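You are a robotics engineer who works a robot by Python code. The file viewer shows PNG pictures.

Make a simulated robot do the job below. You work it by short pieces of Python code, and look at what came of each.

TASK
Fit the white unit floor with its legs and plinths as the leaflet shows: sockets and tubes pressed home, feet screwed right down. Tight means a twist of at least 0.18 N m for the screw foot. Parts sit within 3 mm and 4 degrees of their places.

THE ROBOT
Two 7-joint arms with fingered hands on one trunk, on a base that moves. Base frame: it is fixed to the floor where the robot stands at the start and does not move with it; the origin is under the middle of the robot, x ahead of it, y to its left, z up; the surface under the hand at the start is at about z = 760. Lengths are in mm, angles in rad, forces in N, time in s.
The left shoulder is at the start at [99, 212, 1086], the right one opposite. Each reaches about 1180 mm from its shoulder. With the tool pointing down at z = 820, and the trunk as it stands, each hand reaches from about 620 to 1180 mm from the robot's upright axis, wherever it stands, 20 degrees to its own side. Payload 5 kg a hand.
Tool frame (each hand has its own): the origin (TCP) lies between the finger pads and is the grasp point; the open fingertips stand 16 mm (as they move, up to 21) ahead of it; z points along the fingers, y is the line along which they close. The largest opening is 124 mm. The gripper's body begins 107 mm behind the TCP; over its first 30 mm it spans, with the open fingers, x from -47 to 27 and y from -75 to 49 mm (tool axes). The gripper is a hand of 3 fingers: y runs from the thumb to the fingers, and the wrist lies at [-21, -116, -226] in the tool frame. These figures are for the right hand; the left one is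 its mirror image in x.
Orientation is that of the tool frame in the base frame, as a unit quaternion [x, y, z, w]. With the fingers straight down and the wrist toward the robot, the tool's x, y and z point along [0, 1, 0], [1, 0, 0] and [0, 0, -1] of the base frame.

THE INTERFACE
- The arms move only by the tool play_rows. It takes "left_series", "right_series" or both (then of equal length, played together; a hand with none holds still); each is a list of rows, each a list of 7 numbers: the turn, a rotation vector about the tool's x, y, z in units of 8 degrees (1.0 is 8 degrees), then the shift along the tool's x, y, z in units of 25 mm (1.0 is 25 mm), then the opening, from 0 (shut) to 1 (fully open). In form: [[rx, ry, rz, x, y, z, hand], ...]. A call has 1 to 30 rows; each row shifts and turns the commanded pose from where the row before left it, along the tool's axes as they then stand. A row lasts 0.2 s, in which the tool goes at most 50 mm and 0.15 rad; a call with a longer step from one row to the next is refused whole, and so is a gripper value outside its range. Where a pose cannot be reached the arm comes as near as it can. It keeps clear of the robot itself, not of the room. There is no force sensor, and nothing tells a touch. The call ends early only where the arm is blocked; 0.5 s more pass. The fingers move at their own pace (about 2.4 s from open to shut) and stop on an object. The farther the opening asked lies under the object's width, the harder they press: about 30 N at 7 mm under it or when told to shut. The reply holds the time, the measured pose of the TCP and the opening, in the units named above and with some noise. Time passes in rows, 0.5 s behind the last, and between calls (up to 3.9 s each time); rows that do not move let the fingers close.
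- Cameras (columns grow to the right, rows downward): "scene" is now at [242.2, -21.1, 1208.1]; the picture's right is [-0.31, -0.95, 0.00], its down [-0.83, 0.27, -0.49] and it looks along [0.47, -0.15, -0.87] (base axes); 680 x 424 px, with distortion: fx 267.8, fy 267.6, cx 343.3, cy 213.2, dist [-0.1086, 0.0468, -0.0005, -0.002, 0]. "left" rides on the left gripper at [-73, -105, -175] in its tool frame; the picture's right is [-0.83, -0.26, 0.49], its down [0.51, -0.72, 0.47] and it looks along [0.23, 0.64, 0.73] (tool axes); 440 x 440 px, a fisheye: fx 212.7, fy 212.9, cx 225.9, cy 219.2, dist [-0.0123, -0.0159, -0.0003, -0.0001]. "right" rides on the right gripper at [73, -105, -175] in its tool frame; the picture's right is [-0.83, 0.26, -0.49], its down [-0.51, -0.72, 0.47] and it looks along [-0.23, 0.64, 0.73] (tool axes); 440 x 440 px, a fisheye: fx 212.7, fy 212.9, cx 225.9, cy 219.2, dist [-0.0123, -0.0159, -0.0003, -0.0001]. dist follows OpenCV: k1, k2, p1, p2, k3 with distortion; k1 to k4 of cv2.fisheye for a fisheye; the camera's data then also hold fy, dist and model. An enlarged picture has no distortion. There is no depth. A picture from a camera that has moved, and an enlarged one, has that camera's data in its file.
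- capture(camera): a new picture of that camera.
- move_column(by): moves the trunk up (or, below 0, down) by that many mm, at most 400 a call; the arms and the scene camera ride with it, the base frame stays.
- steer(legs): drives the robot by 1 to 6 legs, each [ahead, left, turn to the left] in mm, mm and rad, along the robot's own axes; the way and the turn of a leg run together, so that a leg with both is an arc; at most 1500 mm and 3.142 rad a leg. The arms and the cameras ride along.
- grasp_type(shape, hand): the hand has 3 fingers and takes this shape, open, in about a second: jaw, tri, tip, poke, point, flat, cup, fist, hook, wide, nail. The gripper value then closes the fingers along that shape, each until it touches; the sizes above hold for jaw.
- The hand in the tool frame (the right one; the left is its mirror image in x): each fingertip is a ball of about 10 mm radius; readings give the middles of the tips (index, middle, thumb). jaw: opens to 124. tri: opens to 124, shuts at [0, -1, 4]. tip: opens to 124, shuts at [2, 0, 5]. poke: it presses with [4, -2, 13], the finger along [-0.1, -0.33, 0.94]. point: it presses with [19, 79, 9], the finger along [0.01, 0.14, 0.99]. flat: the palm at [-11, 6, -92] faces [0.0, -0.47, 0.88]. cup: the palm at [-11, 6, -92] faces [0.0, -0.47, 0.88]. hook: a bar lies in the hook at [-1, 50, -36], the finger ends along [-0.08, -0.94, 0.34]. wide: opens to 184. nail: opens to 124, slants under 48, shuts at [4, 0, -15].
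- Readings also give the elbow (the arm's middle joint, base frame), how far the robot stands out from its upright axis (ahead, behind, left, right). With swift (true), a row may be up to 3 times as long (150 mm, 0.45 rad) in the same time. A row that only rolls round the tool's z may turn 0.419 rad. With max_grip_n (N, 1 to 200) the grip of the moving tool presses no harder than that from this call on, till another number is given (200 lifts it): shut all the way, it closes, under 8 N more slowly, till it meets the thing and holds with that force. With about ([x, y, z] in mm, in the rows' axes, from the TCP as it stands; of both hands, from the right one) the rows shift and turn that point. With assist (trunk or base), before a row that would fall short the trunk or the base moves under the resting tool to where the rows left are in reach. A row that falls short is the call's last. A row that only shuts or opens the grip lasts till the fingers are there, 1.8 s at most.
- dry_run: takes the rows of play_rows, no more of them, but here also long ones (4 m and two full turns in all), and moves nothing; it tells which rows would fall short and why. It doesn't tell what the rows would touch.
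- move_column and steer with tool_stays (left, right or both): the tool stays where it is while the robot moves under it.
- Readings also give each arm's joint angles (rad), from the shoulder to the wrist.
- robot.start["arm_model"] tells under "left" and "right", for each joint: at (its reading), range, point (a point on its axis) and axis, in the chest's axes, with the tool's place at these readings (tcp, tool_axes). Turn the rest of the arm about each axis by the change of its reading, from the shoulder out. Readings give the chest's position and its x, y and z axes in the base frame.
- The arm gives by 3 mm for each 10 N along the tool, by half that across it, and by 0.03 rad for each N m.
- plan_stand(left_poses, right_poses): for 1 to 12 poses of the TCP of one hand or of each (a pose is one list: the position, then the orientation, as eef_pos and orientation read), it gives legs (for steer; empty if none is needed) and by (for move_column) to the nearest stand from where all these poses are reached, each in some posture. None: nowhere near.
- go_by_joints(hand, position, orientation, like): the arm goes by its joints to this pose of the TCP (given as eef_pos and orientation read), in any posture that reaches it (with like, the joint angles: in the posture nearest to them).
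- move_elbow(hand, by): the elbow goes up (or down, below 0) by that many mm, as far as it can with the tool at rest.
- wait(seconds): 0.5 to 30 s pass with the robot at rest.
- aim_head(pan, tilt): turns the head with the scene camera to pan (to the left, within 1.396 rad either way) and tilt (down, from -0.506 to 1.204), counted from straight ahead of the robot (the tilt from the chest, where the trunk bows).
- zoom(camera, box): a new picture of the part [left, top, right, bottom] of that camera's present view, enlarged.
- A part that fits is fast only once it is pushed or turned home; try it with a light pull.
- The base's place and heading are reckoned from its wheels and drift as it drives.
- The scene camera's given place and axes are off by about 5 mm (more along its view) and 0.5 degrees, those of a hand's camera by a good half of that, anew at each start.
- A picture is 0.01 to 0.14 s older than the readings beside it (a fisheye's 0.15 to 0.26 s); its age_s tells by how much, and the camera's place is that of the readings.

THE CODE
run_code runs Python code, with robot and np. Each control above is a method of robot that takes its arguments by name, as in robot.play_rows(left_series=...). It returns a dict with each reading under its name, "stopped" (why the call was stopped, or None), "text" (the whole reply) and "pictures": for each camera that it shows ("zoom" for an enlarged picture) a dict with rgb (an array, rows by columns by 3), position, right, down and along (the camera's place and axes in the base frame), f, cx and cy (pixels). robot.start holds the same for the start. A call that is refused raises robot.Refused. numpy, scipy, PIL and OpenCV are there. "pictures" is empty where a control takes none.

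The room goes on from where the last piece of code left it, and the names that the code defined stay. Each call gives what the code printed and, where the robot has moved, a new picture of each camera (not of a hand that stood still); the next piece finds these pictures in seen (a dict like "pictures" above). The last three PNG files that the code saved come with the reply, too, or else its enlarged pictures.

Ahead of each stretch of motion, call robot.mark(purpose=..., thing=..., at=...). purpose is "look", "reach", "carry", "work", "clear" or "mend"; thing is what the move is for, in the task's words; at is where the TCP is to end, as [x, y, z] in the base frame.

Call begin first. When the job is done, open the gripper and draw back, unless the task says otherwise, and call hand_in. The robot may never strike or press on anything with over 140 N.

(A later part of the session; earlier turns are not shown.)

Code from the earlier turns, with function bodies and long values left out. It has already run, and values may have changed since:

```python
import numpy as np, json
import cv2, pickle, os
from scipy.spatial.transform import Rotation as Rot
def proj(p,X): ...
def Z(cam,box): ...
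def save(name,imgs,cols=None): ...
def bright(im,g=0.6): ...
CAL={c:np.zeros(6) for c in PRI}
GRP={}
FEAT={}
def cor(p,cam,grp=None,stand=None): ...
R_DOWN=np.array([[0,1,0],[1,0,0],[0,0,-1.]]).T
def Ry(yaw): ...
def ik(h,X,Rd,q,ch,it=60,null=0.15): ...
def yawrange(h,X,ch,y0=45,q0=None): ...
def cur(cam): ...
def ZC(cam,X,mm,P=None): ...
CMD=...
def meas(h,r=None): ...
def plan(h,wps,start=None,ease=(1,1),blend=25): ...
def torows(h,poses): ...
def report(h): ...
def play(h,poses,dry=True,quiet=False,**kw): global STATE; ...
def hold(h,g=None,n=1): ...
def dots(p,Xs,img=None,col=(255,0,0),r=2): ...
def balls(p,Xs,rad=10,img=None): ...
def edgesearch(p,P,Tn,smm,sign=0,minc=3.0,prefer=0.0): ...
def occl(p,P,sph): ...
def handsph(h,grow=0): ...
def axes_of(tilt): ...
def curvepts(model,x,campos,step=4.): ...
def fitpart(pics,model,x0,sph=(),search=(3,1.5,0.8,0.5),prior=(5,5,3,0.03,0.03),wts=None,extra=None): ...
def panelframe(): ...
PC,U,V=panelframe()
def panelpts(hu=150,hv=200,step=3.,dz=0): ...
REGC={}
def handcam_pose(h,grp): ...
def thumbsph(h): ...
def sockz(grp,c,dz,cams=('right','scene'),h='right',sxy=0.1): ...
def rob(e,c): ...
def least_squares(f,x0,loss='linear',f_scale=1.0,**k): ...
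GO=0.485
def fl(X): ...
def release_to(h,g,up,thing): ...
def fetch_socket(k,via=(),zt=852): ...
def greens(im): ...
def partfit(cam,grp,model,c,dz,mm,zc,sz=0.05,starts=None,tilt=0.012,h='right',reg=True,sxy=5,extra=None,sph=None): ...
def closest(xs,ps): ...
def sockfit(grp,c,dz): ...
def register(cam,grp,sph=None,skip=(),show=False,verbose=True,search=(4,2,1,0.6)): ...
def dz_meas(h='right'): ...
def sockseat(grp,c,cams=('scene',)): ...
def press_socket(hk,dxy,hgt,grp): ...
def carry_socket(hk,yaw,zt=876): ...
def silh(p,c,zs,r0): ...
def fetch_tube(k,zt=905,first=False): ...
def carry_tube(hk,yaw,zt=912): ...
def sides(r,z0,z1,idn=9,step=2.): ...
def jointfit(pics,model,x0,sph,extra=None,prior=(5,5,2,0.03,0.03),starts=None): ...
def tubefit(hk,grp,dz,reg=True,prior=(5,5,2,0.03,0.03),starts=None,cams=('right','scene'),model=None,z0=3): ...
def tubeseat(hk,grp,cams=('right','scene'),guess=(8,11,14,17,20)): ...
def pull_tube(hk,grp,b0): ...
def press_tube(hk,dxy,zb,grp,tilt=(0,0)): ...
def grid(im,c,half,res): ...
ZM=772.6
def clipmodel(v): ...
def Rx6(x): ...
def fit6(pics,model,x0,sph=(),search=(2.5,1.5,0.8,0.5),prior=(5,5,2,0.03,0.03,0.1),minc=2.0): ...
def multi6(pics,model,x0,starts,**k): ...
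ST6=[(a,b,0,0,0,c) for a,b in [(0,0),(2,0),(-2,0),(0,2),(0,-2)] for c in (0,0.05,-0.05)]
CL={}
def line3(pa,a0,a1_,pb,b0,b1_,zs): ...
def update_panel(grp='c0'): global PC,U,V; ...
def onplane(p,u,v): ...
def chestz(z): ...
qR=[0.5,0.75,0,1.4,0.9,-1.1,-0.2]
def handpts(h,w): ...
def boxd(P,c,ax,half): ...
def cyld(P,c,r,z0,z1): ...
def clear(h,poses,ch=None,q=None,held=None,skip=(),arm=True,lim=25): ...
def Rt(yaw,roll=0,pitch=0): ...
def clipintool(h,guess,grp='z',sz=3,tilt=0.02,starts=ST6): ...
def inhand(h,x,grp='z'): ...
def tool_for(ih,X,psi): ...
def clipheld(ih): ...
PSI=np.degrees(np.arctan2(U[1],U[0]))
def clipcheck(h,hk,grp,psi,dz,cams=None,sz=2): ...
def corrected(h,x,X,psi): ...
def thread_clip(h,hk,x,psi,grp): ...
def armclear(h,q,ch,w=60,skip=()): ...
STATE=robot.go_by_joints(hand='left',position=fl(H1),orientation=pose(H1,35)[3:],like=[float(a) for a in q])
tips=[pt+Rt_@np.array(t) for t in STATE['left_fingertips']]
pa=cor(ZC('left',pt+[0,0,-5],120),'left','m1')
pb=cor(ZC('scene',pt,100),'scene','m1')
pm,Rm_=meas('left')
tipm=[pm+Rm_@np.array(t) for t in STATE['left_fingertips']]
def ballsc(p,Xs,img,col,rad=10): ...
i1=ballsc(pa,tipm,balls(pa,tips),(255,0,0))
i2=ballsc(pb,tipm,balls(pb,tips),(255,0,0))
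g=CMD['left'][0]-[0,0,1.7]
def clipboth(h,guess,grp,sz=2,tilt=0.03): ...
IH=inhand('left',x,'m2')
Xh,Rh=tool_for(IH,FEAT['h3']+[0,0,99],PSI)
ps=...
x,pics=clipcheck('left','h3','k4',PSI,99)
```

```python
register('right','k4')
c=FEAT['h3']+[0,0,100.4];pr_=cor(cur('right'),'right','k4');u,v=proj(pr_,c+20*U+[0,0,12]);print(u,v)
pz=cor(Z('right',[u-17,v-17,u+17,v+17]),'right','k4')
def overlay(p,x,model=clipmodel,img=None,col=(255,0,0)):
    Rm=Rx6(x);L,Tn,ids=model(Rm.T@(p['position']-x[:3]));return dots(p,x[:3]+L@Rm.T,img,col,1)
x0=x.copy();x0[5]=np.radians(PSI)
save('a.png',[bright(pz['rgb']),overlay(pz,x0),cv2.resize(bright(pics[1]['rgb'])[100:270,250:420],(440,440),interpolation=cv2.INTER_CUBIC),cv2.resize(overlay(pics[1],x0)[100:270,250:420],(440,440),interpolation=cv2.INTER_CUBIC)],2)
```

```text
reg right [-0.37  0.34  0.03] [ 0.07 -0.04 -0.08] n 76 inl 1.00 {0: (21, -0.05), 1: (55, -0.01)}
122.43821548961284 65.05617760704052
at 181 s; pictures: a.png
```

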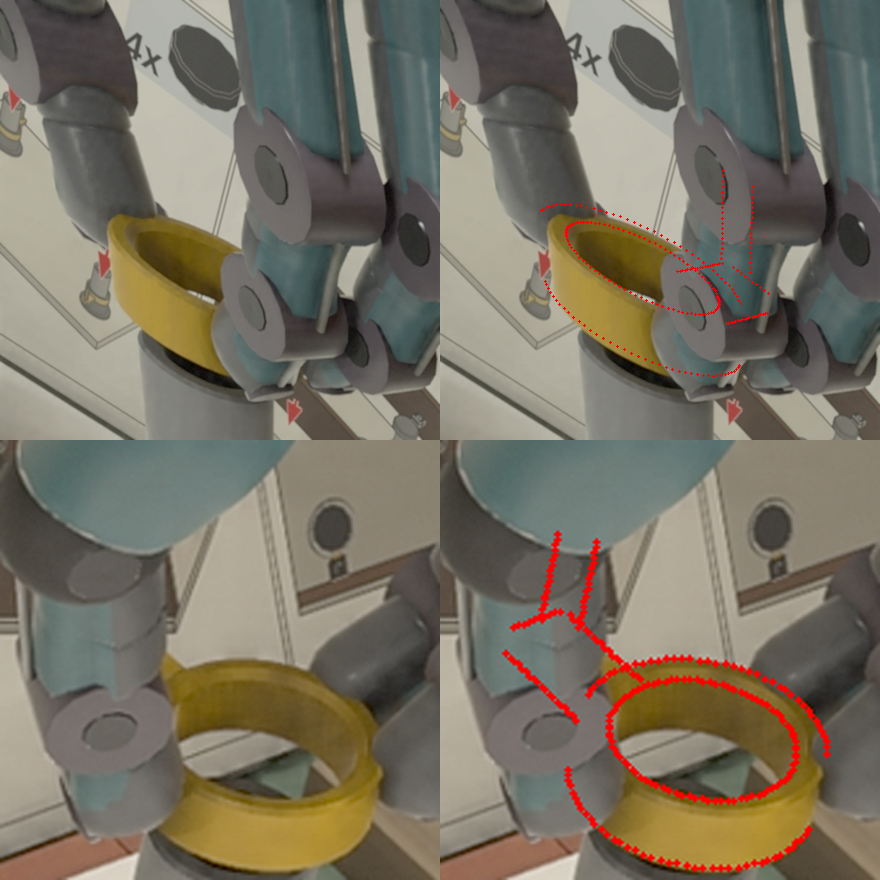

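```python
def ringmodel(v):
    L,Tn,ids=clipmodel(v);m=ids<3;return L[m],Tn[m],ids[m]
def ringfit(pics,x0,h):
    x,info,ims,n=multi6(pics,ringmodel,x0,[(a,b,c,0,0,0) for a,b in [(0,0),(1,0),(-1,0),(0,1),(0,-1)] for c in (0,-1.5)],prior=(5,5,2,0.02,0.02,0.0001),sph=thumbsph(h)+handsph(h)[:22][::3]*0,search=(2,1.2,0.7,0.5))
    return x,info,ims,n
x,info,ims,n=ringfit(pics+[pz],x0,'left');print(x[:3]-FEAT['h3'],np.degrees(x[3:5]),n,info)
save('b.png',[ims[2],ims[0]],2)
assert np.linalg.norm((x[:3]-FEAT['h3'])[:2])<2.5
def thread_clip(h,hk,x,psi):
    c=FEAT[hk];Xa,Ra=corrected(h,x,c+[0,0,94],psi);b0=dz_meas(h)
    play(h,plan(h,[(Xa,Ra,None,2.5),(Xa-[0,0,12],None,None,3)],blend=0.1))
    print('give',dz_meas(h)-b0)
    if dz_meas(h)-b0>3.5: return False
    ps=plan(h,[(Xa-[0,0,58],None,None,9),(Xa-[0,0,67],None,None,3.5)],blend=0.1);play(h,ps+ps[-1:])
    print('give',dz_meas(h)-b0);return True
print(thread_clip('left','h3',x,PSI))
register('scene','k5');register('right','k5');register('left','k5')
xs=np.r_[FEAT['h3']+[0,0,28],0,0,np.radians(PSI)]
pr_=cor(cur('right'),'right','k5');u,v=proj(pr_,xs[:3]+20*U+[0,0,12]);pz=cor(Z('right',[u-20,v-20,u+20,v+20]),'right','k5')
pb=cor(ZC('scene',xs[:3]+[0,0,20],60),'scene','k5');pa=cor(ZC('left',xs[:3]+[0,0,10],110),'left','k5')
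save('a.png',[overlay(pa,xs),overlay(pz,xs),cv2.resize(overlay(pb,xs)[100:320,230:450],(440,440),interpolation=cv2.INTER_CUBIC)],3)
```

```text
[ 0.52 -1.68 99.03] [ 0.14 -1.35] 233 [{0: (18, -0.4), 1: (10, 0.08), 2: (53, -0.12)}, {0: (30, 0.09), 1: (26, -0.0), 2: (52, -0.1)}, {0: (35, -0.02), 1: (19, -0.03), 2: (36, 0.08)}]
left t 183.1 tcp [ 644.6 -355.1  888.8] meas-cmd [-1.44  0.05  0.44] rot [-0.14 -0.1   0.26] w 31.6 tips [[-8.5, 25.2, 4.8], [15.3, 24.7, 4.6], [0.7, -29.6, 2.8]]
   q [1.887, -0.147, -1.583, 1.145, 1.742, -0.929, -0.541] elbow [533.1, 172.5, 1142.7] chest [58.4, 66.9, 1234.9] stopped None
give 0.5597292947397818
left t 185.3 tcp [ 645.9 -355.1  833.7] meas-cmd [-0.14  0.05  0.34] rot [-0.14  0.01  0.03] w 31.6 tips [[-9.1, 24.4, 4.3], [15.0, 24.5, 4.2], [0.7, -29.6, 2.8]]
   q [1.822, -0.159, -1.614, 1.101, 1.721, -0.888, -0.586] elbow [525.7, 165.8, 1113.5] chest [58.2, 67.0, 1235.2] stopped None
give 0.4597292947398728
True
reg scene [-0.21 -0.12  0.38] [-0.01 -0.01 -0.04] n 297 inl 0.99 {0: (80, 0.02), 1: (44, 0.04), 2: (99, -0.05), 3: (74, -0.03)}
reg right [-0.58  0.12 -0.19] [ 0.07 -0.05 -0.06] n 62 inl 1.00 {0: (7, -0.01), 1: (55, -0.03)}
reg left [-0.5   0.6   0.03] [-0.03  0.   -0.05] n 64 inl 1.00 {0: (24, 0.01), 1: (35, -0.03), 2: (5, -0.01)}
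at 185 s; pictures: scene, left, b.png, a.png
```

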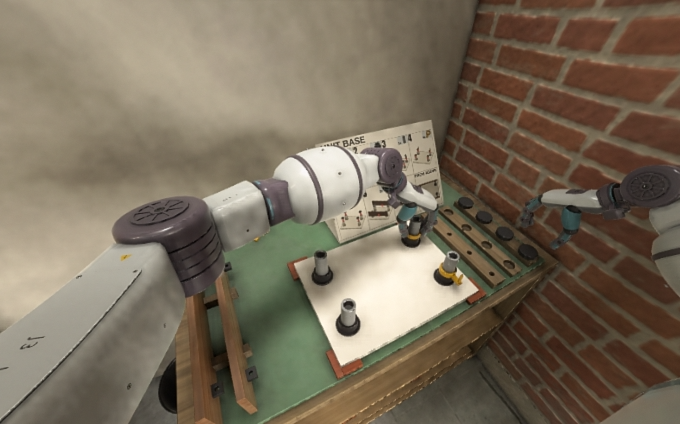

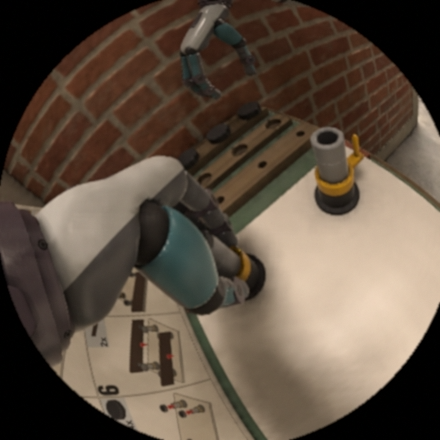

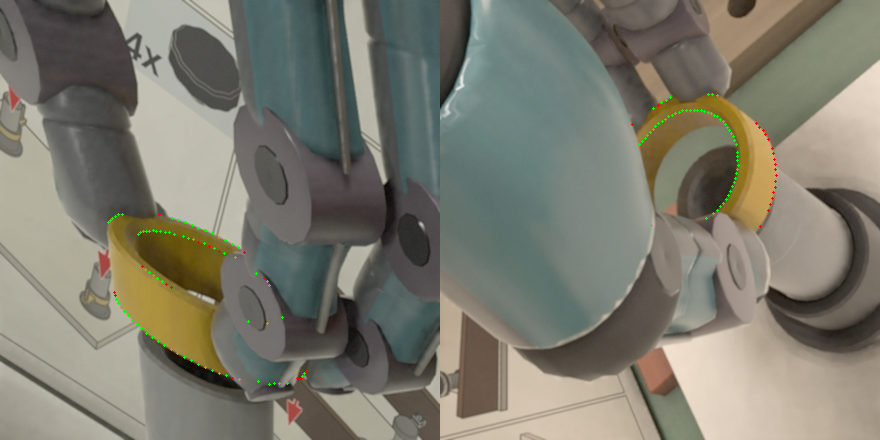

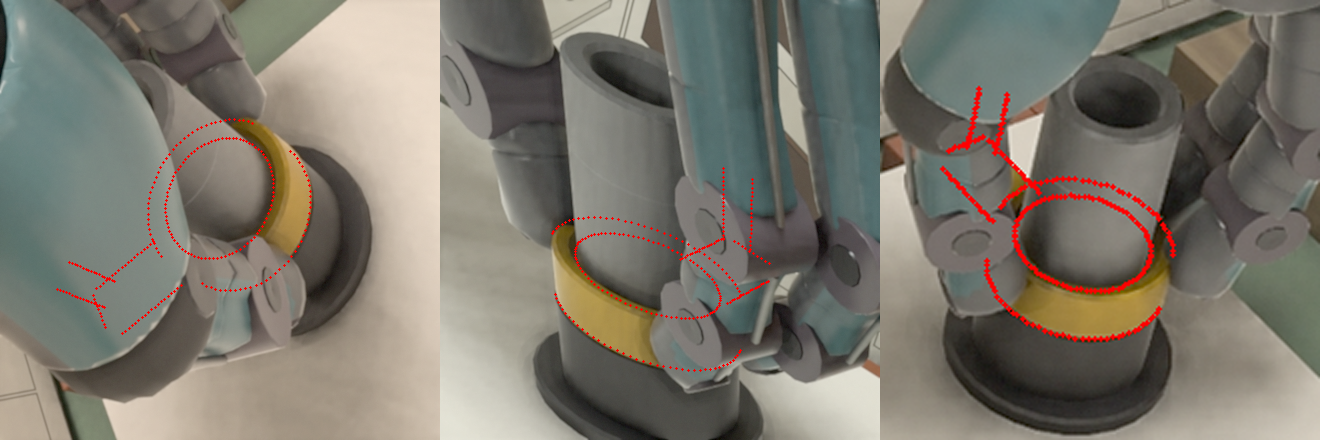

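```python
release_to('left',GO,80,'clip')
c2=CL['r2b'][:3].copy();c2[2]=ZM;Y2=32
G2=np.r_[c2[:2],788.0]-Ry(Y2)@[3,-0.9,0];p0=CMD['left'][0].copy()
ps=plan('left',[(p0+[0,0,30],None,None,12),(np.r_[p0[:2],925],None,None,26),([690,-30,935],-15,None,40),(G2+[-10,0,80],Y2,None,36),(G2+[0,0,28],Y2,None,16),(G2+[0,0,1.5],Y2,None,8)],blend=25)
print(len(ps));clear('left',ps)
robot.mark(purpose='reach',thing='clip',at=fl(G2))
play('left',ps+ps[-1:]*2)
GRP['left','z']=np.zeros(6)
x,im=clipintool('left',CL['r2b'],tilt=0.001,sz=2)
save('b.png',[im])
def clipseen(hk,psi,grp,cams=('scene','right')):
    c=FEAT[hk];pics=[];d=np.array([np.cos(np.radians(psi)),np.sin(np.radians(psi)),0])
    for cam in cams:
        register(cam,grp,verbose=False);p=cor(cur(cam),cam,grp);u,v=proj(p,c+[0,0,42]+18*d)
        if cam!='scene' and np.hypot(u-226,v-219)>195: continue
        pics.append(cor(ZC(cam,c+[0,0,42]+18*d,60) if cam=='scene' or np.hypot(u-226,v-219)<100 else Z(cam,[u-22,v-22,u+22,v+22]),cam,grp))
    sph=[(c+[0,0,z],16.5) for z in range(50,80,6)]
    x,info,ims,n=multi6(pics,clipmodel,np.r_[c+[0,0,28],0,0,np.radians(psi)],[(0,0,0,0,0,a) for a in (0,0.04,-0.04,0.08,-0.08)],prior=(0.6,0.6,0.3,0.003,0.003,0.1),sph=sph)
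    print(hk,'clip off',x[:3]-c,'dpsi %.2f'%(np.degrees(x[5])-psi),n,info);return x,ims
xx,ims=clipseen('h3',PSI,'k6');save('a.png',ims,2)
```

```text
31
clear {'back': (22.0, 30, 'hand', 5), 'table': (1.9, 30, 'hand', 0), 'h3': (13.9, 0, 'hand', 16)} margin 0.24 ikerr 0.0 q end [ 1.82  0.27 -1.66  1.3   0.73 -1.44  1.73] elbow [ 532.7   369.71 1111.19]
left t 194.0 tcp [884.3  52.8 790.4] meas-cmd [ 0.72 -1.39  0.9 ] rot [ 0.    0.   -0.15] w 60.1 tips [[-8.2, 39.2, 4.7], [16.6, 39.4, 4.4], [-0.6, -40.3, 2.2]]
   q [1.922, 0.248, -1.812, 1.292, 0.848, -1.363, 1.798] elbow [538.8, 360.1, 1148.8] chest [57.4, 67.0, 1235.1] stopped None
clip [881.32  56.24 774.2 ] tilt [-0.04 -0.08] psi 144.2 105 [{0: (25, -0.15), 1: (19, 0.02), 2: (65, 0.03)}]
   in tool [ 4.36 -1.41 16.45] tool-cmd [ 1.24 -0.93  1.14]
h3 clip off [ 0.03 -0.56 27.87] dpsi 1.77 195 [{0: (40, -0.34), 1: (11, -0.03), 2: (46, 0.02), 3: (32, 0.08), 4: (8, 0.25), 5: (27, -0.35)}, {0: (41, -0.33), 1: (14, 0.01), 2: (23, 0.05), 3: (17, -0.09), 4: (5, 0.41), 5: (18, 0.05)}]
at 194 s; pictures: scene, left, b.png, a.png
```

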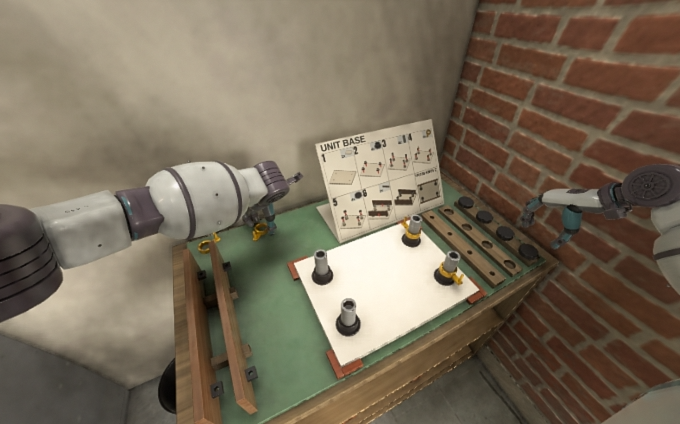

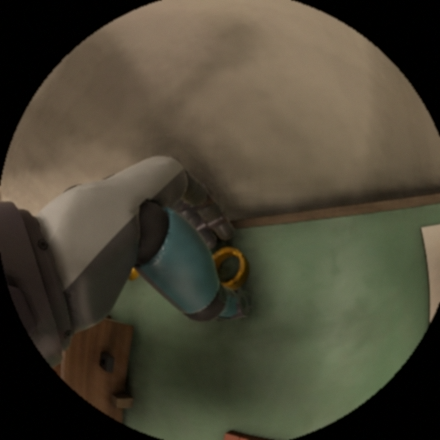

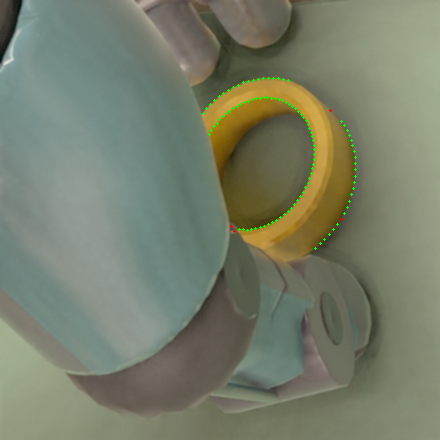

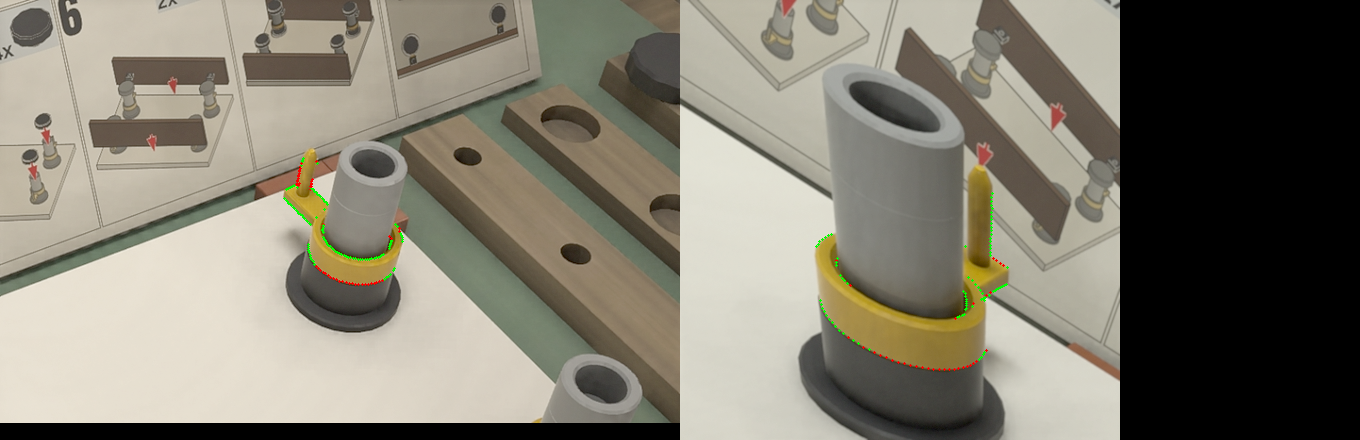

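```python
g=CMD['left'][0]+Ry(Y2)@[0.8,-0.3,2.4]
play('left',[(g,CMD['left'][1],GO)]+[(g,CMD['left'][1],0.0)]*4)
x=clipboth('left',CL['r2b'],'m3')
assert 26<STATE['left_width']<38
IH=inhand('left',x,'m3')
Xh,Rh=tool_for(IH,FEAT['h1']+[0,0,99],PSI)
print(Xh,Rot.from_matrix(Rh@R_DOWN.T).as_euler('ZYX',degrees=True))
ps=plan('left',[(g+[0,0,14],None,None,7),(g+[-25,0,90],25,None,30),([740,30,935],-45,None,36),(Xh+[0,0,30],Rh,None,36),(Xh,Rh,None,10)],blend=30)
print(len(ps));clear('left',ps,held=clipheld(IH))
robot.mark(purpose='carry',thing='clip',at=fl(Xh-[0,0,71]))
play('left',ps+ps[-1:]*2)
x,pics=clipcheck('left','h1','k7',PSI,99)
```

```text
left t 195.7 tcp [884.3  54.  789.5] meas-cmd [ 1.4  -0.71  2.4 ] rot [-0.07 -0.36 -0.05] w 36.5 tips [[-9.0, 23.7, 6.6], [16.6, 27.6, 4.9], [-0.5, -34.0, 4.2]]
   q [1.92, 0.25, -1.812, 1.293, 0.841, -1.361, 1.803] elbow [540.0, 363.0, 1149.5] chest [57.1, 67.3, 1235.2] stopped None
Traceback (most recent call last):
  File "code37", line 10, in least_squares
    return _ls(g,x0,**k)
  File "code37", line 9, in g
    e=f(x);return np.r_[rob(e[:-n],f_scale),e[-n:]]
  File "code42", line 42, in <lambda>
    o=least_squares(lambda g:np.r_[parts(g)/0.45,g/pr],g,loss='cauchy',f_scale=max(0.6,s/1.5),x_scale=pr);g=o.x
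                                   ~~~~~^^^
  File "code42", line 41, in parts
    GRP[cam,grp]=g;return np.concatenate([((proj(cor(zp,cam,grp),Pk)-u_)*n).sum(1)/sc for zp,Pk,u_,n,sc,_ in D])
                          ~~~~~~~~~~~~~~^^^^^^^^^^^^^^^^^^^^^^^^^^^^^^^^^^^^^^^^^^^^^^^^^^^^^^^^^^^^^^^^^^^^^^^^
ValueError: need at least one array to concatenate
at 196 s; pictures: scene, left
```

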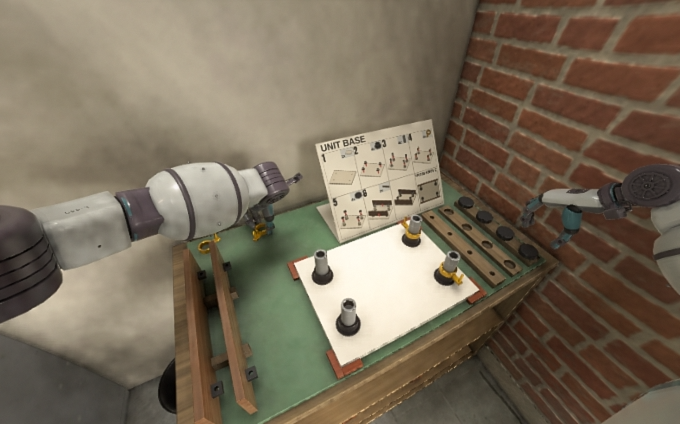

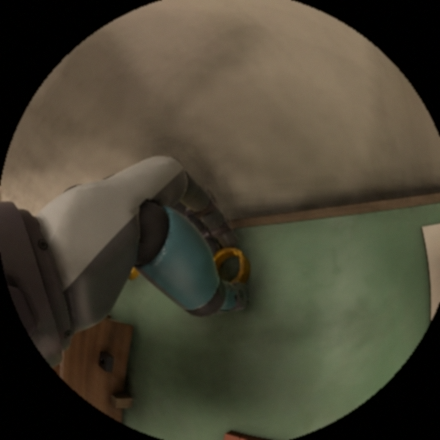

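```python
GRP['left','z']=np.zeros(6)
xr,im=clipintool('left',CL['r2b'],tilt=0.03,sz=2)
register('scene','m3',verbose=False);pb=cor(ZC('scene',c2+[0,0,12],60),'scene','m3')
xs,info,ims,n=multi6([pb],clipmodel,CL['r2b'],ST6,prior=(5,5,0.3,0.01,0.01,0.1),sph=thumbsph('left'));print(xs[:3],np.degrees(xs[3:]),n,info)
save('a.png',[im,ims[0]],2)
```

```text
clip [880.74  54.69 775.91] tilt [-0.3   0.44] psi 140.8 93 [{0: (22, -0.04), 1: (14, 0.07), 2: (60, 0.01)}]
   in tool [ 2.95 -3.36 14.38] tool-cmd [ 2.18 -0.77  3.21]
[879.69  55.39 772.52] [ -0.19   0.1  142.12] 158 [{0: (15, -0.45), 1: (31, -0.01), 2: (65, 0.0), 3: (30, -0.01), 4: (10, 0.09), 5: (29, 0.15)}]
at 196 s; pictures: a.png
```

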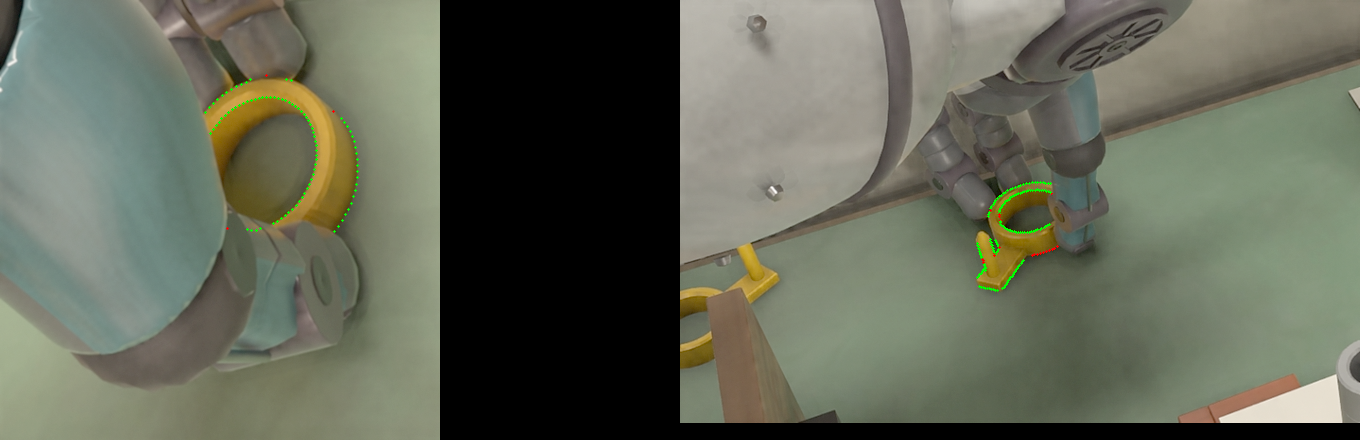

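```python
pt,Rt_=handcam_pose('left','z');xq=np.r_[xr[:3],0,0,np.radians(142.1)]
IH=(np.array([2.6,-1.6,15.2]),CMD['left'][1].T@Rx6(xq))
Xh,Rh=tool_for(IH,FEAT['h1']+[0,0,99],PSI)
print(Xh,Rot.from_matrix(Rh@R_DOWN.T).as_euler('ZYX',degrees=True))
ps=hold('left',0.0,2)+plan('left',[(g+[0,0,14],None,None,7),(g+[-25,0,90],25,None,30),([740,30,935],-45,None,36),(Xh+[0,0,30],Rh,None,36),(Xh,Rh,None,10)],blend=30)
print(len(ps));clear('left',ps,held=clipheld(IH))
robot.mark(purpose='carry',thing='clip',at=fl(Xh-[0,0,71]))
play('left',ps+ps[-1:]*2)
x,pics=clipcheck('left','h1','k7',PSI,99)
```

```text
[623.63 -67.31 904.86] [-105.66    0.      0.  ]
29
clear {'table': (-16.2, 1, 'held', 36), 'h1': (-6.8, 28, 'held', 36)} margin 0.58 ikerr 0.0 q end [ 1.88  0.44 -1.54  1.72  1.79 -1.02 -0.68] elbow [ 515.19  451.16 1145.7 ]
left t 202.3 tcp [624.4 -67.7 904.9] meas-cmd [ 0.77 -0.39  0.04] rot [-0.1   0.13  0.03] w 30.7 tips [[-7.8, 23.3, 4.8], [15.7, 24.9, 3.4], [-1.3, -30.4, 2.6]]
   q [1.981, 0.438, -1.67, 1.719, 1.888, -0.922, -0.714] elbow [519.4, 448.5, 1189.3] chest [57.6, 66.2, 1235.5] stopped None
reg left [-0.24 -0.16  0.64] [ 0.02 -0.04 -0.04] n 133 inl 0.99 {0: (17, -0.04), 1: (22, -0.03), 2: (94, 0.01)}
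reg scene [-0.22 -0.27  0.38] [-0.03 -0.01 -0.03] n 298 inl 0.99 {0: (74, -0.0), 1: (52, 0.01), 2: (99, -0.04), 3: (73, 0.06)}
clip off [ -0.35  -0.4  101.1 ] tilt [0.21 0.17] dpsi 1.24 233 [{0: (6, 0.12), 1: (1, 0.07), 2: (45, 0.03)}, {0: (34, -0.09), 1: (30, 0.16), 2: (87, -0.04), 3: (31, 0.02), 4: (2, 0.26), 5: (19, -0.04)}]
   in tool [ 2.37 -1.16 13.48] tool-cmd [ 0.02 -0.03  0.39]
at 202 s; pictures: scene, left, a.png
```

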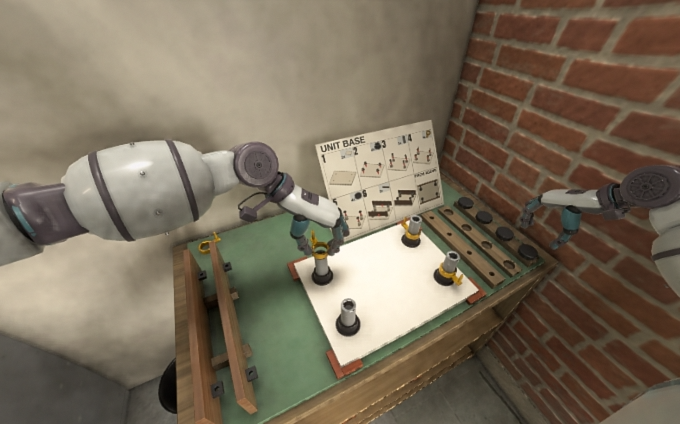

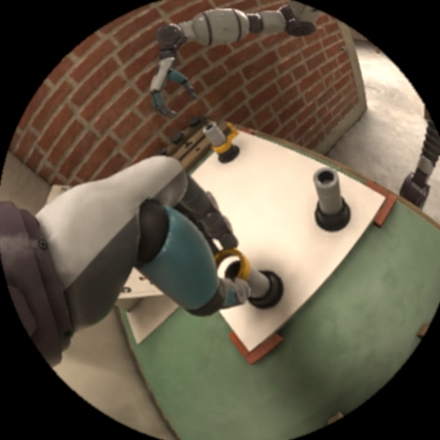

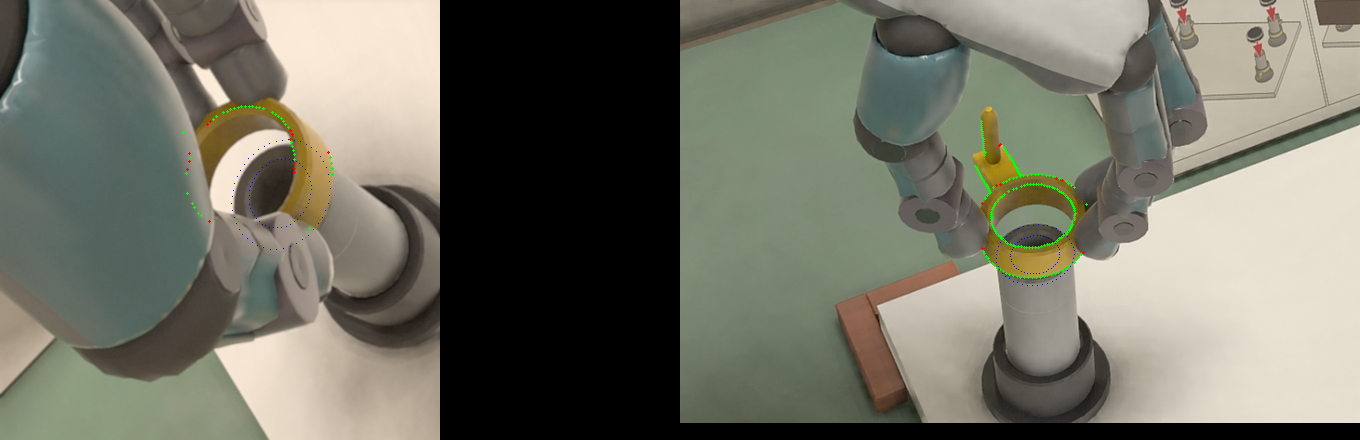

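```python
REGC.clear()
for k in ('h2','h4','h3'): REGC[k]=(FEAT[k]+[0,0,88.9],10.1)
register('left','k7');register('scene','k7')
c=FEAT['h1'];pl_=cor(pics[0],'left','k7');ps_=cor(pics[1],'scene','k7')
for P_,sz in (([ps_],0.02),([pl_],0.02),([pl_,ps_],2)):
    y,info,ims,n=multi6(P_,clipmodel if len(P_)==2 or P_[0] is ps_ else ringmodel,np.r_[c+[0.5,-0.7,99.5],0,0,x[5]],[(a,b,0,0,0,0) for a,b in [(0,0),(1,0),(-1,0),(0,1),(0,-1)]],prior=(5,5,sz,0.01,0.01,0.05),sph=thumbsph('left'),search=(1.5,1,0.6,0.5))
    print(y[:3]-c,np.degrees(y[3:5]),np.degrees(y[5])-PSI,n,info)
save('a.png',ims,2)
```

```text
reg left [-1.7  -0.63  1.98] [ 0.03  0.11 -0.04] n 267 inl 0.98 {0: (17, 0.05), 1: (22, -0.05), 2: (94, 0.03), 3: (70, -0.02), 4: (34, -0.15), 5: (30, 0.06)}
reg scene [-0.15 -0.04  0.35] [-0.01 -0.02 -0.03] n 407 inl 0.90 {0: (74, -0.03), 1: (52, 0.05), 2: (99, -0.05), 3: (74, 0.08), 4: (36, -0.32), 5: (36, -0.23), 6: (36, -0.05)}
[ 1.01 -0.77 99.5 ] [ 0.12 -0.11] 1.338110848318811 191 [{0: (33, -0.13), 1: (32, 0.13), 2: (86, -0.05), 3: (31, 0.02), 5: (18, -0.04)}]
[ 1.35 -0.64 99.5 ] [ 0.77 -0.2 ] 3.69857688848065 83 [{0: (20, -0.08), 1: (15, 0.19), 2: (62, 0.04)}]
[ 1.45 -0.83 99.1 ] [ 0.41 -0.27] 1.4269149821039102 272 [{0: (21, 0.0), 1: (13, 0.16), 2: (61, -0.0)}, {0: (33, -0.21), 1: (32, 0.17), 2: (87, -0.05), 3: (32, 0.03), 4: (4, 0.43), 5: (21, -0.08)}]
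at 202 s; pictures: a.png
```

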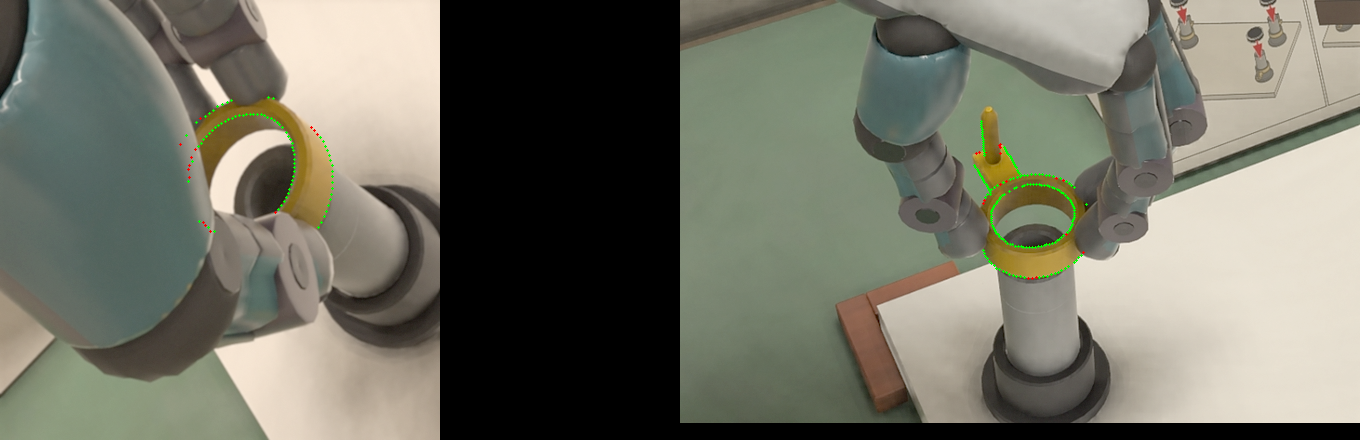

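```python
assert thread_clip('left','h1',y,PSI+0.3)
REGC.clear()
register('scene','k8',verbose=False);xs=np.r_[FEAT['h1']+[0,0,28],0,0,np.radians(PSI)];pb=cor(ZC('scene',xs[:3]+[0,0,20],60),'scene','k8')
yy,info,ims,n=multi6([pb],ringmodel,xs,[(0,0,a,0,0,0) for a in (0,2,4)],prior=(0.3,0.3,3,0.005,0.005,0.001),sph=thumbsph('left')+[(FEAT['h1']+[0,0,z],16.5) for z in range(50,80,6)]);print('on socket?',yy[:3]-FEAT['h1'],n)
assert yy[2]-FEAT['h1'][2]<30.5
release_to('left',GO,80,'clip')
c3=np.array([865.1,230.7,ZM]);Y3=54
G3=np.r_[c3[:2],788.0]-Ry(Y3)@[3,-0.9,0];p0=CMD['left'][0].copy()
ps=plan('left',[(p0+[0,0,30],None,None,12),(np.r_[p0[:2],925],None,None,26),([780,130,940],-5,None,40),(G3+[0,0,125],Y3,None,36),(G3+[0,0,30],Y3,None,20),(G3+[0,0,1.5],Y3,None,8)],blend=25)
print(len(ps));clear('left',ps)
robot.mark(purpose='reach',thing='clip',at=fl(G3))
play('left',ps+ps[-1:]*2)
GRP['left','z']=np.zeros(6)
x,im=clipintool('left',np.r_[c3,0,0,np.radians(-51.2)],tilt=0.001,sz=2)
xx,ims=clipseen('h1',PSI,'k9');save('a.png',[im]+ims[:1],2)
```

```text
left t 204.3 tcp [621.3 -66.1 886.8] meas-cmd [-0.96  0.19 -0.98] rot [-0.15 -0.08 -0.12] w 30.7 tips [[-7.8, 23.3, 4.8], [16.0, 24.8, 4.1], [-0.2, -29.9, 2.8]]
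   q [1.963, 0.438, -1.681, 1.71, 1.897, -0.911, -0.757] elbow [518.6, 449.1, 1173.3] chest [57.9, 65.8, 1235.0] stopped None
give -1.0154374410308264
left t 206.8 tcp [621.1 -66.1 834. ] meas-cmd [-1.16  0.19  1.22] rot [-0.15 -0.08 -0.12] w 31.7 tips [[-9.1, 21.6, 4.6], [15.2, 25.1, 4.7], [1.6, -29.3, 3.1]]
   q [1.895, 0.428, -1.709, 1.677, 1.855, -0.869, -0.794] elbow [519.5, 442.0, 1147.0] chest [57.8, 66.3, 1236.6] stopped None
give 1.184562558969219
on socket? [ 0.04 -0.24 28.25] 76
37
clear {'table': (1.9, 36, 'hand', 0), 'h1': (12.9, 0, 'hand', 16)} margin 0.31 ikerr 0.0 q end [ 1.83  0.49 -1.66  1.4   0.79 -1.57  1.96] elbow [ 501.16  473.13 1122.7 ]
left t 216.9 tcp [869.2 228.4 789.5] meas-cmd [ 1.14 -1.26  0.  ] rot [-0.29 -0.15 -0.25] w 60.0 tips [[-8.8, 40.1, 5.2], [16.2, 39.5, 4.9], [-0.1, -40.9, 3.2]]
   q [1.946, 0.469, -1.85, 1.396, 0.911, -1.473, 2.03] elbow [509.6, 464.3, 1162.8] chest [58.1, 67.2, 1236.4] stopped None
clip [865.67 230.95 773.66] tilt [-0.01  0.02] psi -51.5 170 [{0: (17, -0.07), 1: (19, 0.08), 2: (68, 0.06), 3: (32, 0.02), 4: (10, 0.25), 5: (35, 0.09)}]
   in tool [ 4.96 -0.7  16.69] tool-cmd [ 1.97 -0.97  0.88]
h1 clip off [ 0.33 -0.24 28.01] dpsi 0.54 105 [{0: (41, -0.01), 1: (16, 0.14), 2: (39, -0.0), 4: (3, 0.18), 5: (13, 0.02)}]
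at 217 s; pictures: scene, left, a.png
```

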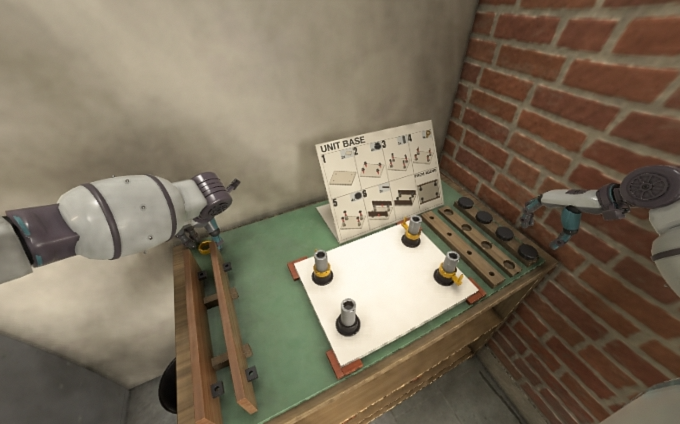

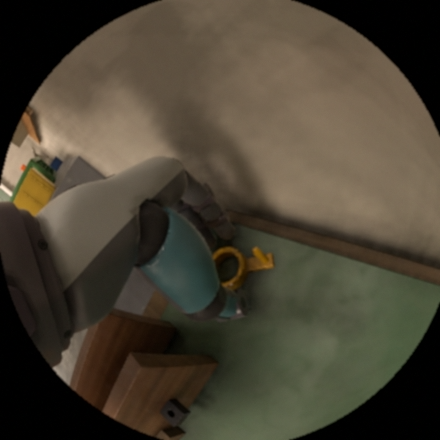

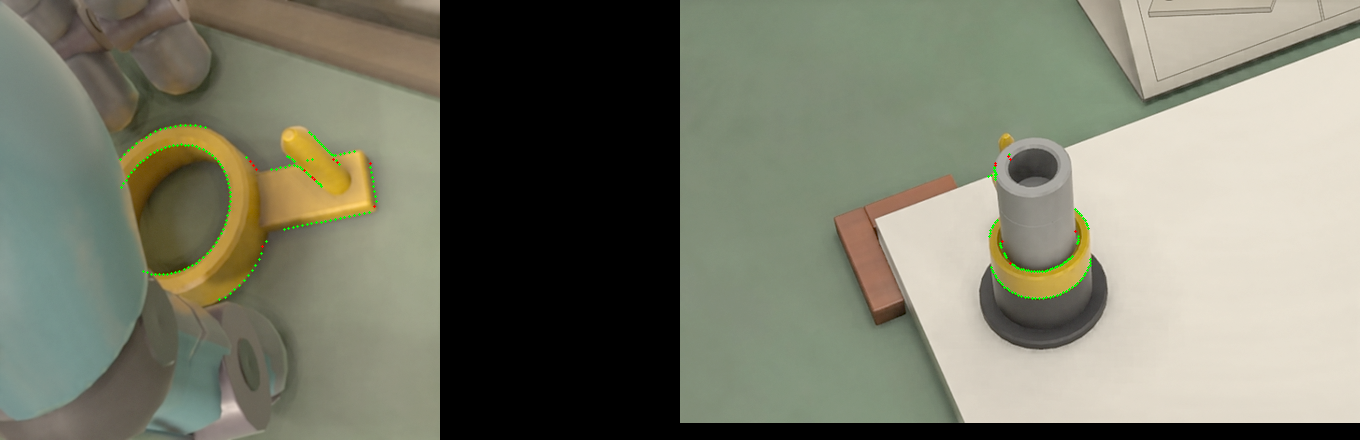

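```python
g=CMD['left'][0]+Ry(Y3)@[1.6,0.2,1.5]
play('left',[(g,CMD['left'][1],GO)]+[(g,CMD['left'][1],0.0)]*6)
x,im=clipintool('left',x,tilt=0.02,sz=2)
assert 26<STATE['left_width']<38
IH=inhand('left',x)
Xh,Rh=tool_for(IH,FEAT['h2']+[0,0,99],PSI+180)
print(Xh,Rot.from_matrix(Rh@R_DOWN.T).as_euler('ZYX',degrees=True))
ps=plan('left',[(g+[0,0,14],None,None,7),(np.r_[g[:2],935],None,None,30),(Xh+[0,0,32],Rh,None,42),(Xh,Rh,None,10)],blend=30)
print(len(ps));clear('left',ps,held=clipheld(IH))
robot.mark(purpose='carry',thing='clip',at=fl(Xh-[0,0,71]))
play('left',ps+ps[-1:]*2)
for k in ('h4','h3'): REGC[k]=(FEAT[k]+[0,0,88.9],10.1)
x,pics=clipcheck('left','h2','k10',PSI+180,99,sz=0.6)
```

```text
left t 219.2 tcp [869.  229.7 789.1] meas-cmd [ 2.12 -1.07  1.1 ] rot [-0.29 -0.15 -0.25] w 31.4 tips [[-8.3, 24.0, 5.3], [16.1, 24.8, 4.4], [-0.3, -30.2, 2.7]]
   q [1.944, 0.473, -1.85, 1.4, 0.908, -1.473, 2.032] elbow [511.7, 466.6, 1164.1] chest [58.0, 67.2, 1236.4] stopped None
clip [864.46 229.37 773.68] tilt [-0.44  0.88] psi -49.1 131 [{0: (9, 0.18), 1: (7, 0.26), 2: (50, 0.01), 3: (32, 0.01), 4: (5, 0.18), 5: (35, 0.09)}]
   in tool [ 3.65 -2.33 14.14] tool-cmd [ 1.85 -1.58 -0.16]
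[474.38 -81.   903.87] [-72.63  -0.71  -0.82]
29
clear {'table': (-10.8, 0, 'held', 36), 'h2': (-6.8, 28, 'held', 36)} margin 0.25 ikerr 0.0 q end [ 1.99  0.5  -1.75  2.24  1.01 -0.88  0.66] elbow [ 511.64  475.34 1189.81]
left t 225.9 tcp [472.6 -80.3 902.2] meas-cmd [-1.78  0.7  -1.67] rot [-0.2  -0.05 -0.46] w 29.8 tips [[-8.5, 22.2, 5.0], [16.1, 24.8, 4.4], [-1.4, -28.9, 3.1]]
   q [2.159, 0.464, -1.902, 2.248, 1.005, -0.742, 0.761] elbow [517.6, 462.1, 1252.3] chest [57.1, 65.9, 1233.0] stopped None
reg left [-0.39 -0.12  3.2 ] [ 0.01  0.09 -0.  ] n 178 inl 0.93 {0: (13, -0.0), 1: (32, -0.0), 3: (37, -0.01), 4: (36, 0.08), 22: (60, -0.02)}
reg scene [-0.11 -0.05  0.44] [-0.   -0.01 -0.01] n 306 inl 0.94 {0: (54, -0.02), 1: (52, -0.04), 2: (99, -0.04), 3: (29, 0.03), 4: (36, -0.22), 5: (36, -0.13)}
clip off [-1.31 -1.41 97.37] tilt [-1.27 -0.41] dpsi -1.28 270 [{0: (9, -0.29), 1: (7, 0.47), 2: (49, 0.01), 3: (32, 0.02), 4: (10, 0.18), 5: (31, 0.14)}, {0: (14, 0.15), 1: (12, 0.13), 2: (62, 0.04), 3: (33, -0.15), 4: (10, 0.04), 5: (33, -0.06)}]
   in tool [ 3.47 -1.62 15.02] tool-cmd [-1.35 -0.57 -0.75]
at 226 s; pictures: scene, left, a.png
```

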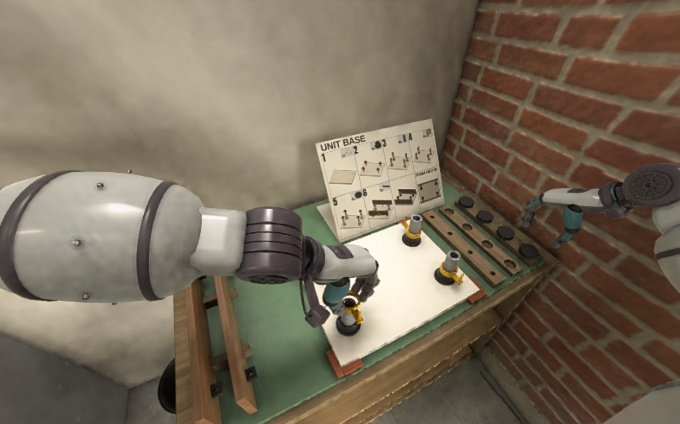

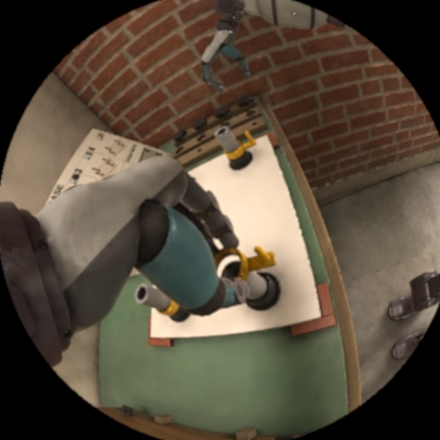

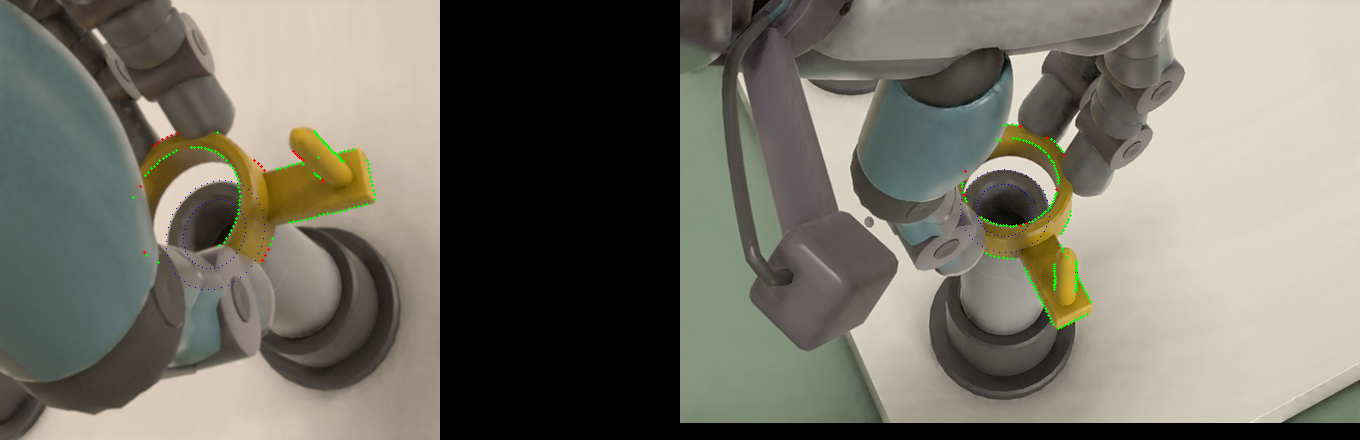

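```python
assert thread_clip('left','h2',x,PSI+180)
x,pics=clipcheck('left','h2','k11',PSI+180,28.3,sz=1)
PN=PC-134*U;PF=PC+134*U
for z in (1235,1300,1357):
    chz=chestz(z);print('chest',z)
    for h,X,y,q0 in [('left',[*PN[:2],875],4.5,[1.9,0.3,-1.8,2,0.8,-1.3,1.7]),('left',[*PN[:2],960],4.5,[1.9,0.3,-1.8,2,0.8,-1.3,1.7]),('left',[580,237,857],-85.5,[1.9,0.5,-1.7,2,1.5,-1,0]),
        ('right',[585,172,857],94.5,qR),('right',[585,172,960],94.5,qR),('right',[*PF[:2],875],4.5,qR),('right',[580,237,857],94.5,qR),('right',[*PN[:2],875],184.5,[0.8,1,-0.5,2,2,-1.4,-2.3])]:
        q,e,m,P=ik(h,np.array(X,float),Ry(y),q0,chz,it=150,null=0.4);print('  ',h,fl(X),y,'err %.0f margin %.2f'%(e,m),q,P[3].round())
    print('  screw',[yawrange('right',[*FEAT[k][:2],893],chz,y0=80,q0=[0.4,0.9,-0.1,2,1.3,-1.3,-0.8]) for k in ('h1','h2','h3','h4')])
```

```text
left t 227.6 tcp [474.2 -80.2 888.4] meas-cmd [-1.65 -0.23 -0.07] rot [ 0.02 -0.24 -0.47] w 29.8 tips [[-8.5, 22.2, 5.0], [16.1, 24.8, 4.4], [-1.4, -28.9, 3.1]]
   q [2.138, 0.449, -1.909, 2.234, 0.986, -0.771, 0.784] elbow [521.0, 455.5, 1243.1] chest [57.1, 65.8, 1233.0] stopped None
give 1.6013557808553287
left t 229.7 tcp [475.  -78.3 834.4] meas-cmd [-0.85  1.67  0.93] rot [ 0.15 -0.33 -0.47] w 29.5 tips [[-8.5, 22.2, 5.0], [16.1, 24.8, 4.4], [-0.4, -29.8, 3.1]]
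   q [2.04, 0.438, -1.957, 2.19, 0.86, -0.75, 0.801] elbow [520.3, 450.2, 1199.6] chest [57.2, 67.0, 1235.9] stopped None
give 2.6013557808553287
reg left [-0.02 -1.49  1.09] [-0.03  0.2  -0.05] n 178 inl 0.94 {1: (33, -0.11), 3: (19, -0.03), 4: (31, 0.14), 5: (23, 0.07), 22: (72, -0.0)}
reg scene [-0.07 -0.03  0.49] [-0.01 -0.01 -0.01] n 308 inl 0.95 {0: (73, 0.0), 1: (52, 0.05), 2: (99, -0.05), 3: (13, 0.02), 4: (35, -0.21), 5: (36, -0.05)}
clip off [ 0.85  0.59 28.58] tilt [-1.28 -1.26] dpsi 0.60 224 [{0: (10, -0.05), 1: (4, 0.13), 2: (27, -0.06), 3: (33, 0.0), 4: (10, 0.07), 5: (30, 0.02)}, {0: (14, 0.2), 1: (6, 0.01), 2: (43, -0.1), 3: (30, 0.01), 4: (10, -0.19), 5: (36, 0.02)}]
   in tool [ 3.59 -1.55 14.96] tool-cmd [-0.66 -0.04  0.74]
chest 1235
   left [429.4, -227.1, 875.0] 4.5 err 0 margin 0.21 [ 2.   -0.19 -1.86  1.97  0.98 -1.72  2.29] [ 525.  154. 1223.]
   left [429.4, -227.1, 960.0] 4.5 err 0 margin 0.21 [ 2.22 -0.19 -1.79  2.01  1.18 -1.66  2.3 ] [ 514.  154. 1326.]
   left [580.0, 237.0, 857.0] -85.5 err 0 margin 0.51 [ 1.39  1.05 -1.16  2.01  1.66 -1.06 -0.7 ] [ 289.  677. 1088.]
   right [585.0, 172.0, 857.0] 94.5 err 0 margin 0.65 [ 1.51  0.51 -1.29  1.86  1.43 -1.11 -0.43] [ 450. -350. 1035.]
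   right [585.0, 172.0, 960.0] 94.5 err 0 margin 0.61 [ 1.68  0.52 -1.29  1.91  1.57 -1.16 -0.35] [ 476. -355. 1106.]
   right [696.6, -206.4, 875.0] 4.5 err 0 margin 0.48 [ 1.25  1.05 -0.95  2.04  0.78 -1.22  0.84] [ 268. -547. 1065.]
   right [580.0, 237.0, 857.0] 94.5 err 0 margin 0.71 [ 1.54  0.39 -1.33  1.8   1.38 -1.1  -0.35] [ 474. -296. 1034.]
   right [429.4, -227.1, 875.0] 184.5 err 0 margin 0.28 [ 1.91  1.11 -1.78  2.15  1.92 -1.73 -2.17] [ 305. -557. 1200.]
  screw [[-90, 240], [50, 265], [-125, 205], [-105, 220]]
chest 1300
   left [429.4, -227.1, 875.0] 4.5 err 0 margin 0.25 [ 1.7  -0.15 -1.88  1.9   0.78 -1.75  2.19] [ 501.  174. 1196.]
   left [429.4, -227.1, 960.0] 4.5 err 0 margin 0.23 [ 1.96 -0.17 -1.85  1.96  1.01 -1.68  2.26] [ 508.  161. 1315.]
   left [580.0, 237.0, 857.0] -85.5 err 0 margin 0.61 [ 1.2   0.99 -1.16  1.9   1.61 -1.02 -0.79] [ 275.  661. 1121.]
   right [585.0, 172.0, 857.0] 94.5 err 0 margin 0.76 [ 1.3   0.48 -1.27  1.76  1.38 -1.09 -0.54] [ 415. -336. 1059.]
   right [585.0, 172.0, 960.0] 94.5 err 0 margin 0.68 [ 1.48  0.51 -1.3   1.84  1.5  -1.13 -0.44] [ 446. -347. 1130.]
   right [696.6, -206.4, 875.0] 4.5 err 0 margin 0.57 [ 0.96  0.94 -0.8   1.94  0.67 -1.19  0.74] [ 242. -518. 1066.]
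   right [580.0, 237.0, 857.0] 94.5 err 0 margin 0.77 [ 1.33  0.37 -1.31  1.7   1.33 -1.08 -0.47] [ 437. -284. 1058.]
   right [429.4, -227.1, 875.0] 184.5 err 0 margin 0.34 [ 1.7   1.05 -1.79  2.05  1.82 -1.67 -2.22] [ 304. -544. 1236.]
  screw [[-90, 235], [5, 265], [-125, 200], [-115, 215]]
chest 1357
   left [429.4, -227.1, 875.0] 4.5 err 0 margin 0.23 [ 1.41 -0.09 -1.83  1.82  0.56 -1.77  2.04] [ 460.  199. 1161.]
   left [429.4, -227.1, 960.0] 4.5 err 0 margin 0.26 [ 1.7  -0.14 -1.87  1.9   0.85 -1.71  2.19] [ 492.  175. 1293.]
   left [580.0, 237.0, 857.0] -85.5 err 0 margin 0.72 [ 1.04  0.93 -1.14  1.79  1.58 -0.99 -0.87] [ 262.  643. 1148.]
   right [585.0, 172.0, 857.0] 94.5 err 0 margin 0.84 [ 1.13  0.44 -1.24  1.65  1.35 -1.08 -0.65] [ 384. -320. 1083.]
   right [585.0, 172.0, 960.0] 94.5 err 0 margin 0.76 [ 1.3   0.48 -1.28  1.75  1.45 -1.11 -0.52] [ 418. -337. 1150.]
   right [696.6, -206.4, 875.0] 4.5 err 0 margin 0.68 [ 0.73  0.82 -0.68  1.83  0.58 -1.16  0.63] [ 215. -481. 1066.]
   right [580.0, 237.0, 857.0] 94.5 err 0 margin 0.73 [ 1.16  0.33 -1.29  1.59  1.3  -1.06 -0.58] [ 404. -269. 1083.]
   right [429.4, -227.1, 875.0] 184.5 err 0 margin 0.38 [ 1.52  1.   -1.78  1.95  1.75 -1.62 -2.28] [ 301. -529. 1264.]
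  screw [[-95, 230], [-35, 260], [-130, 195], [-115, 215]]
at 230 s; pictures: scene, left, a.png
```

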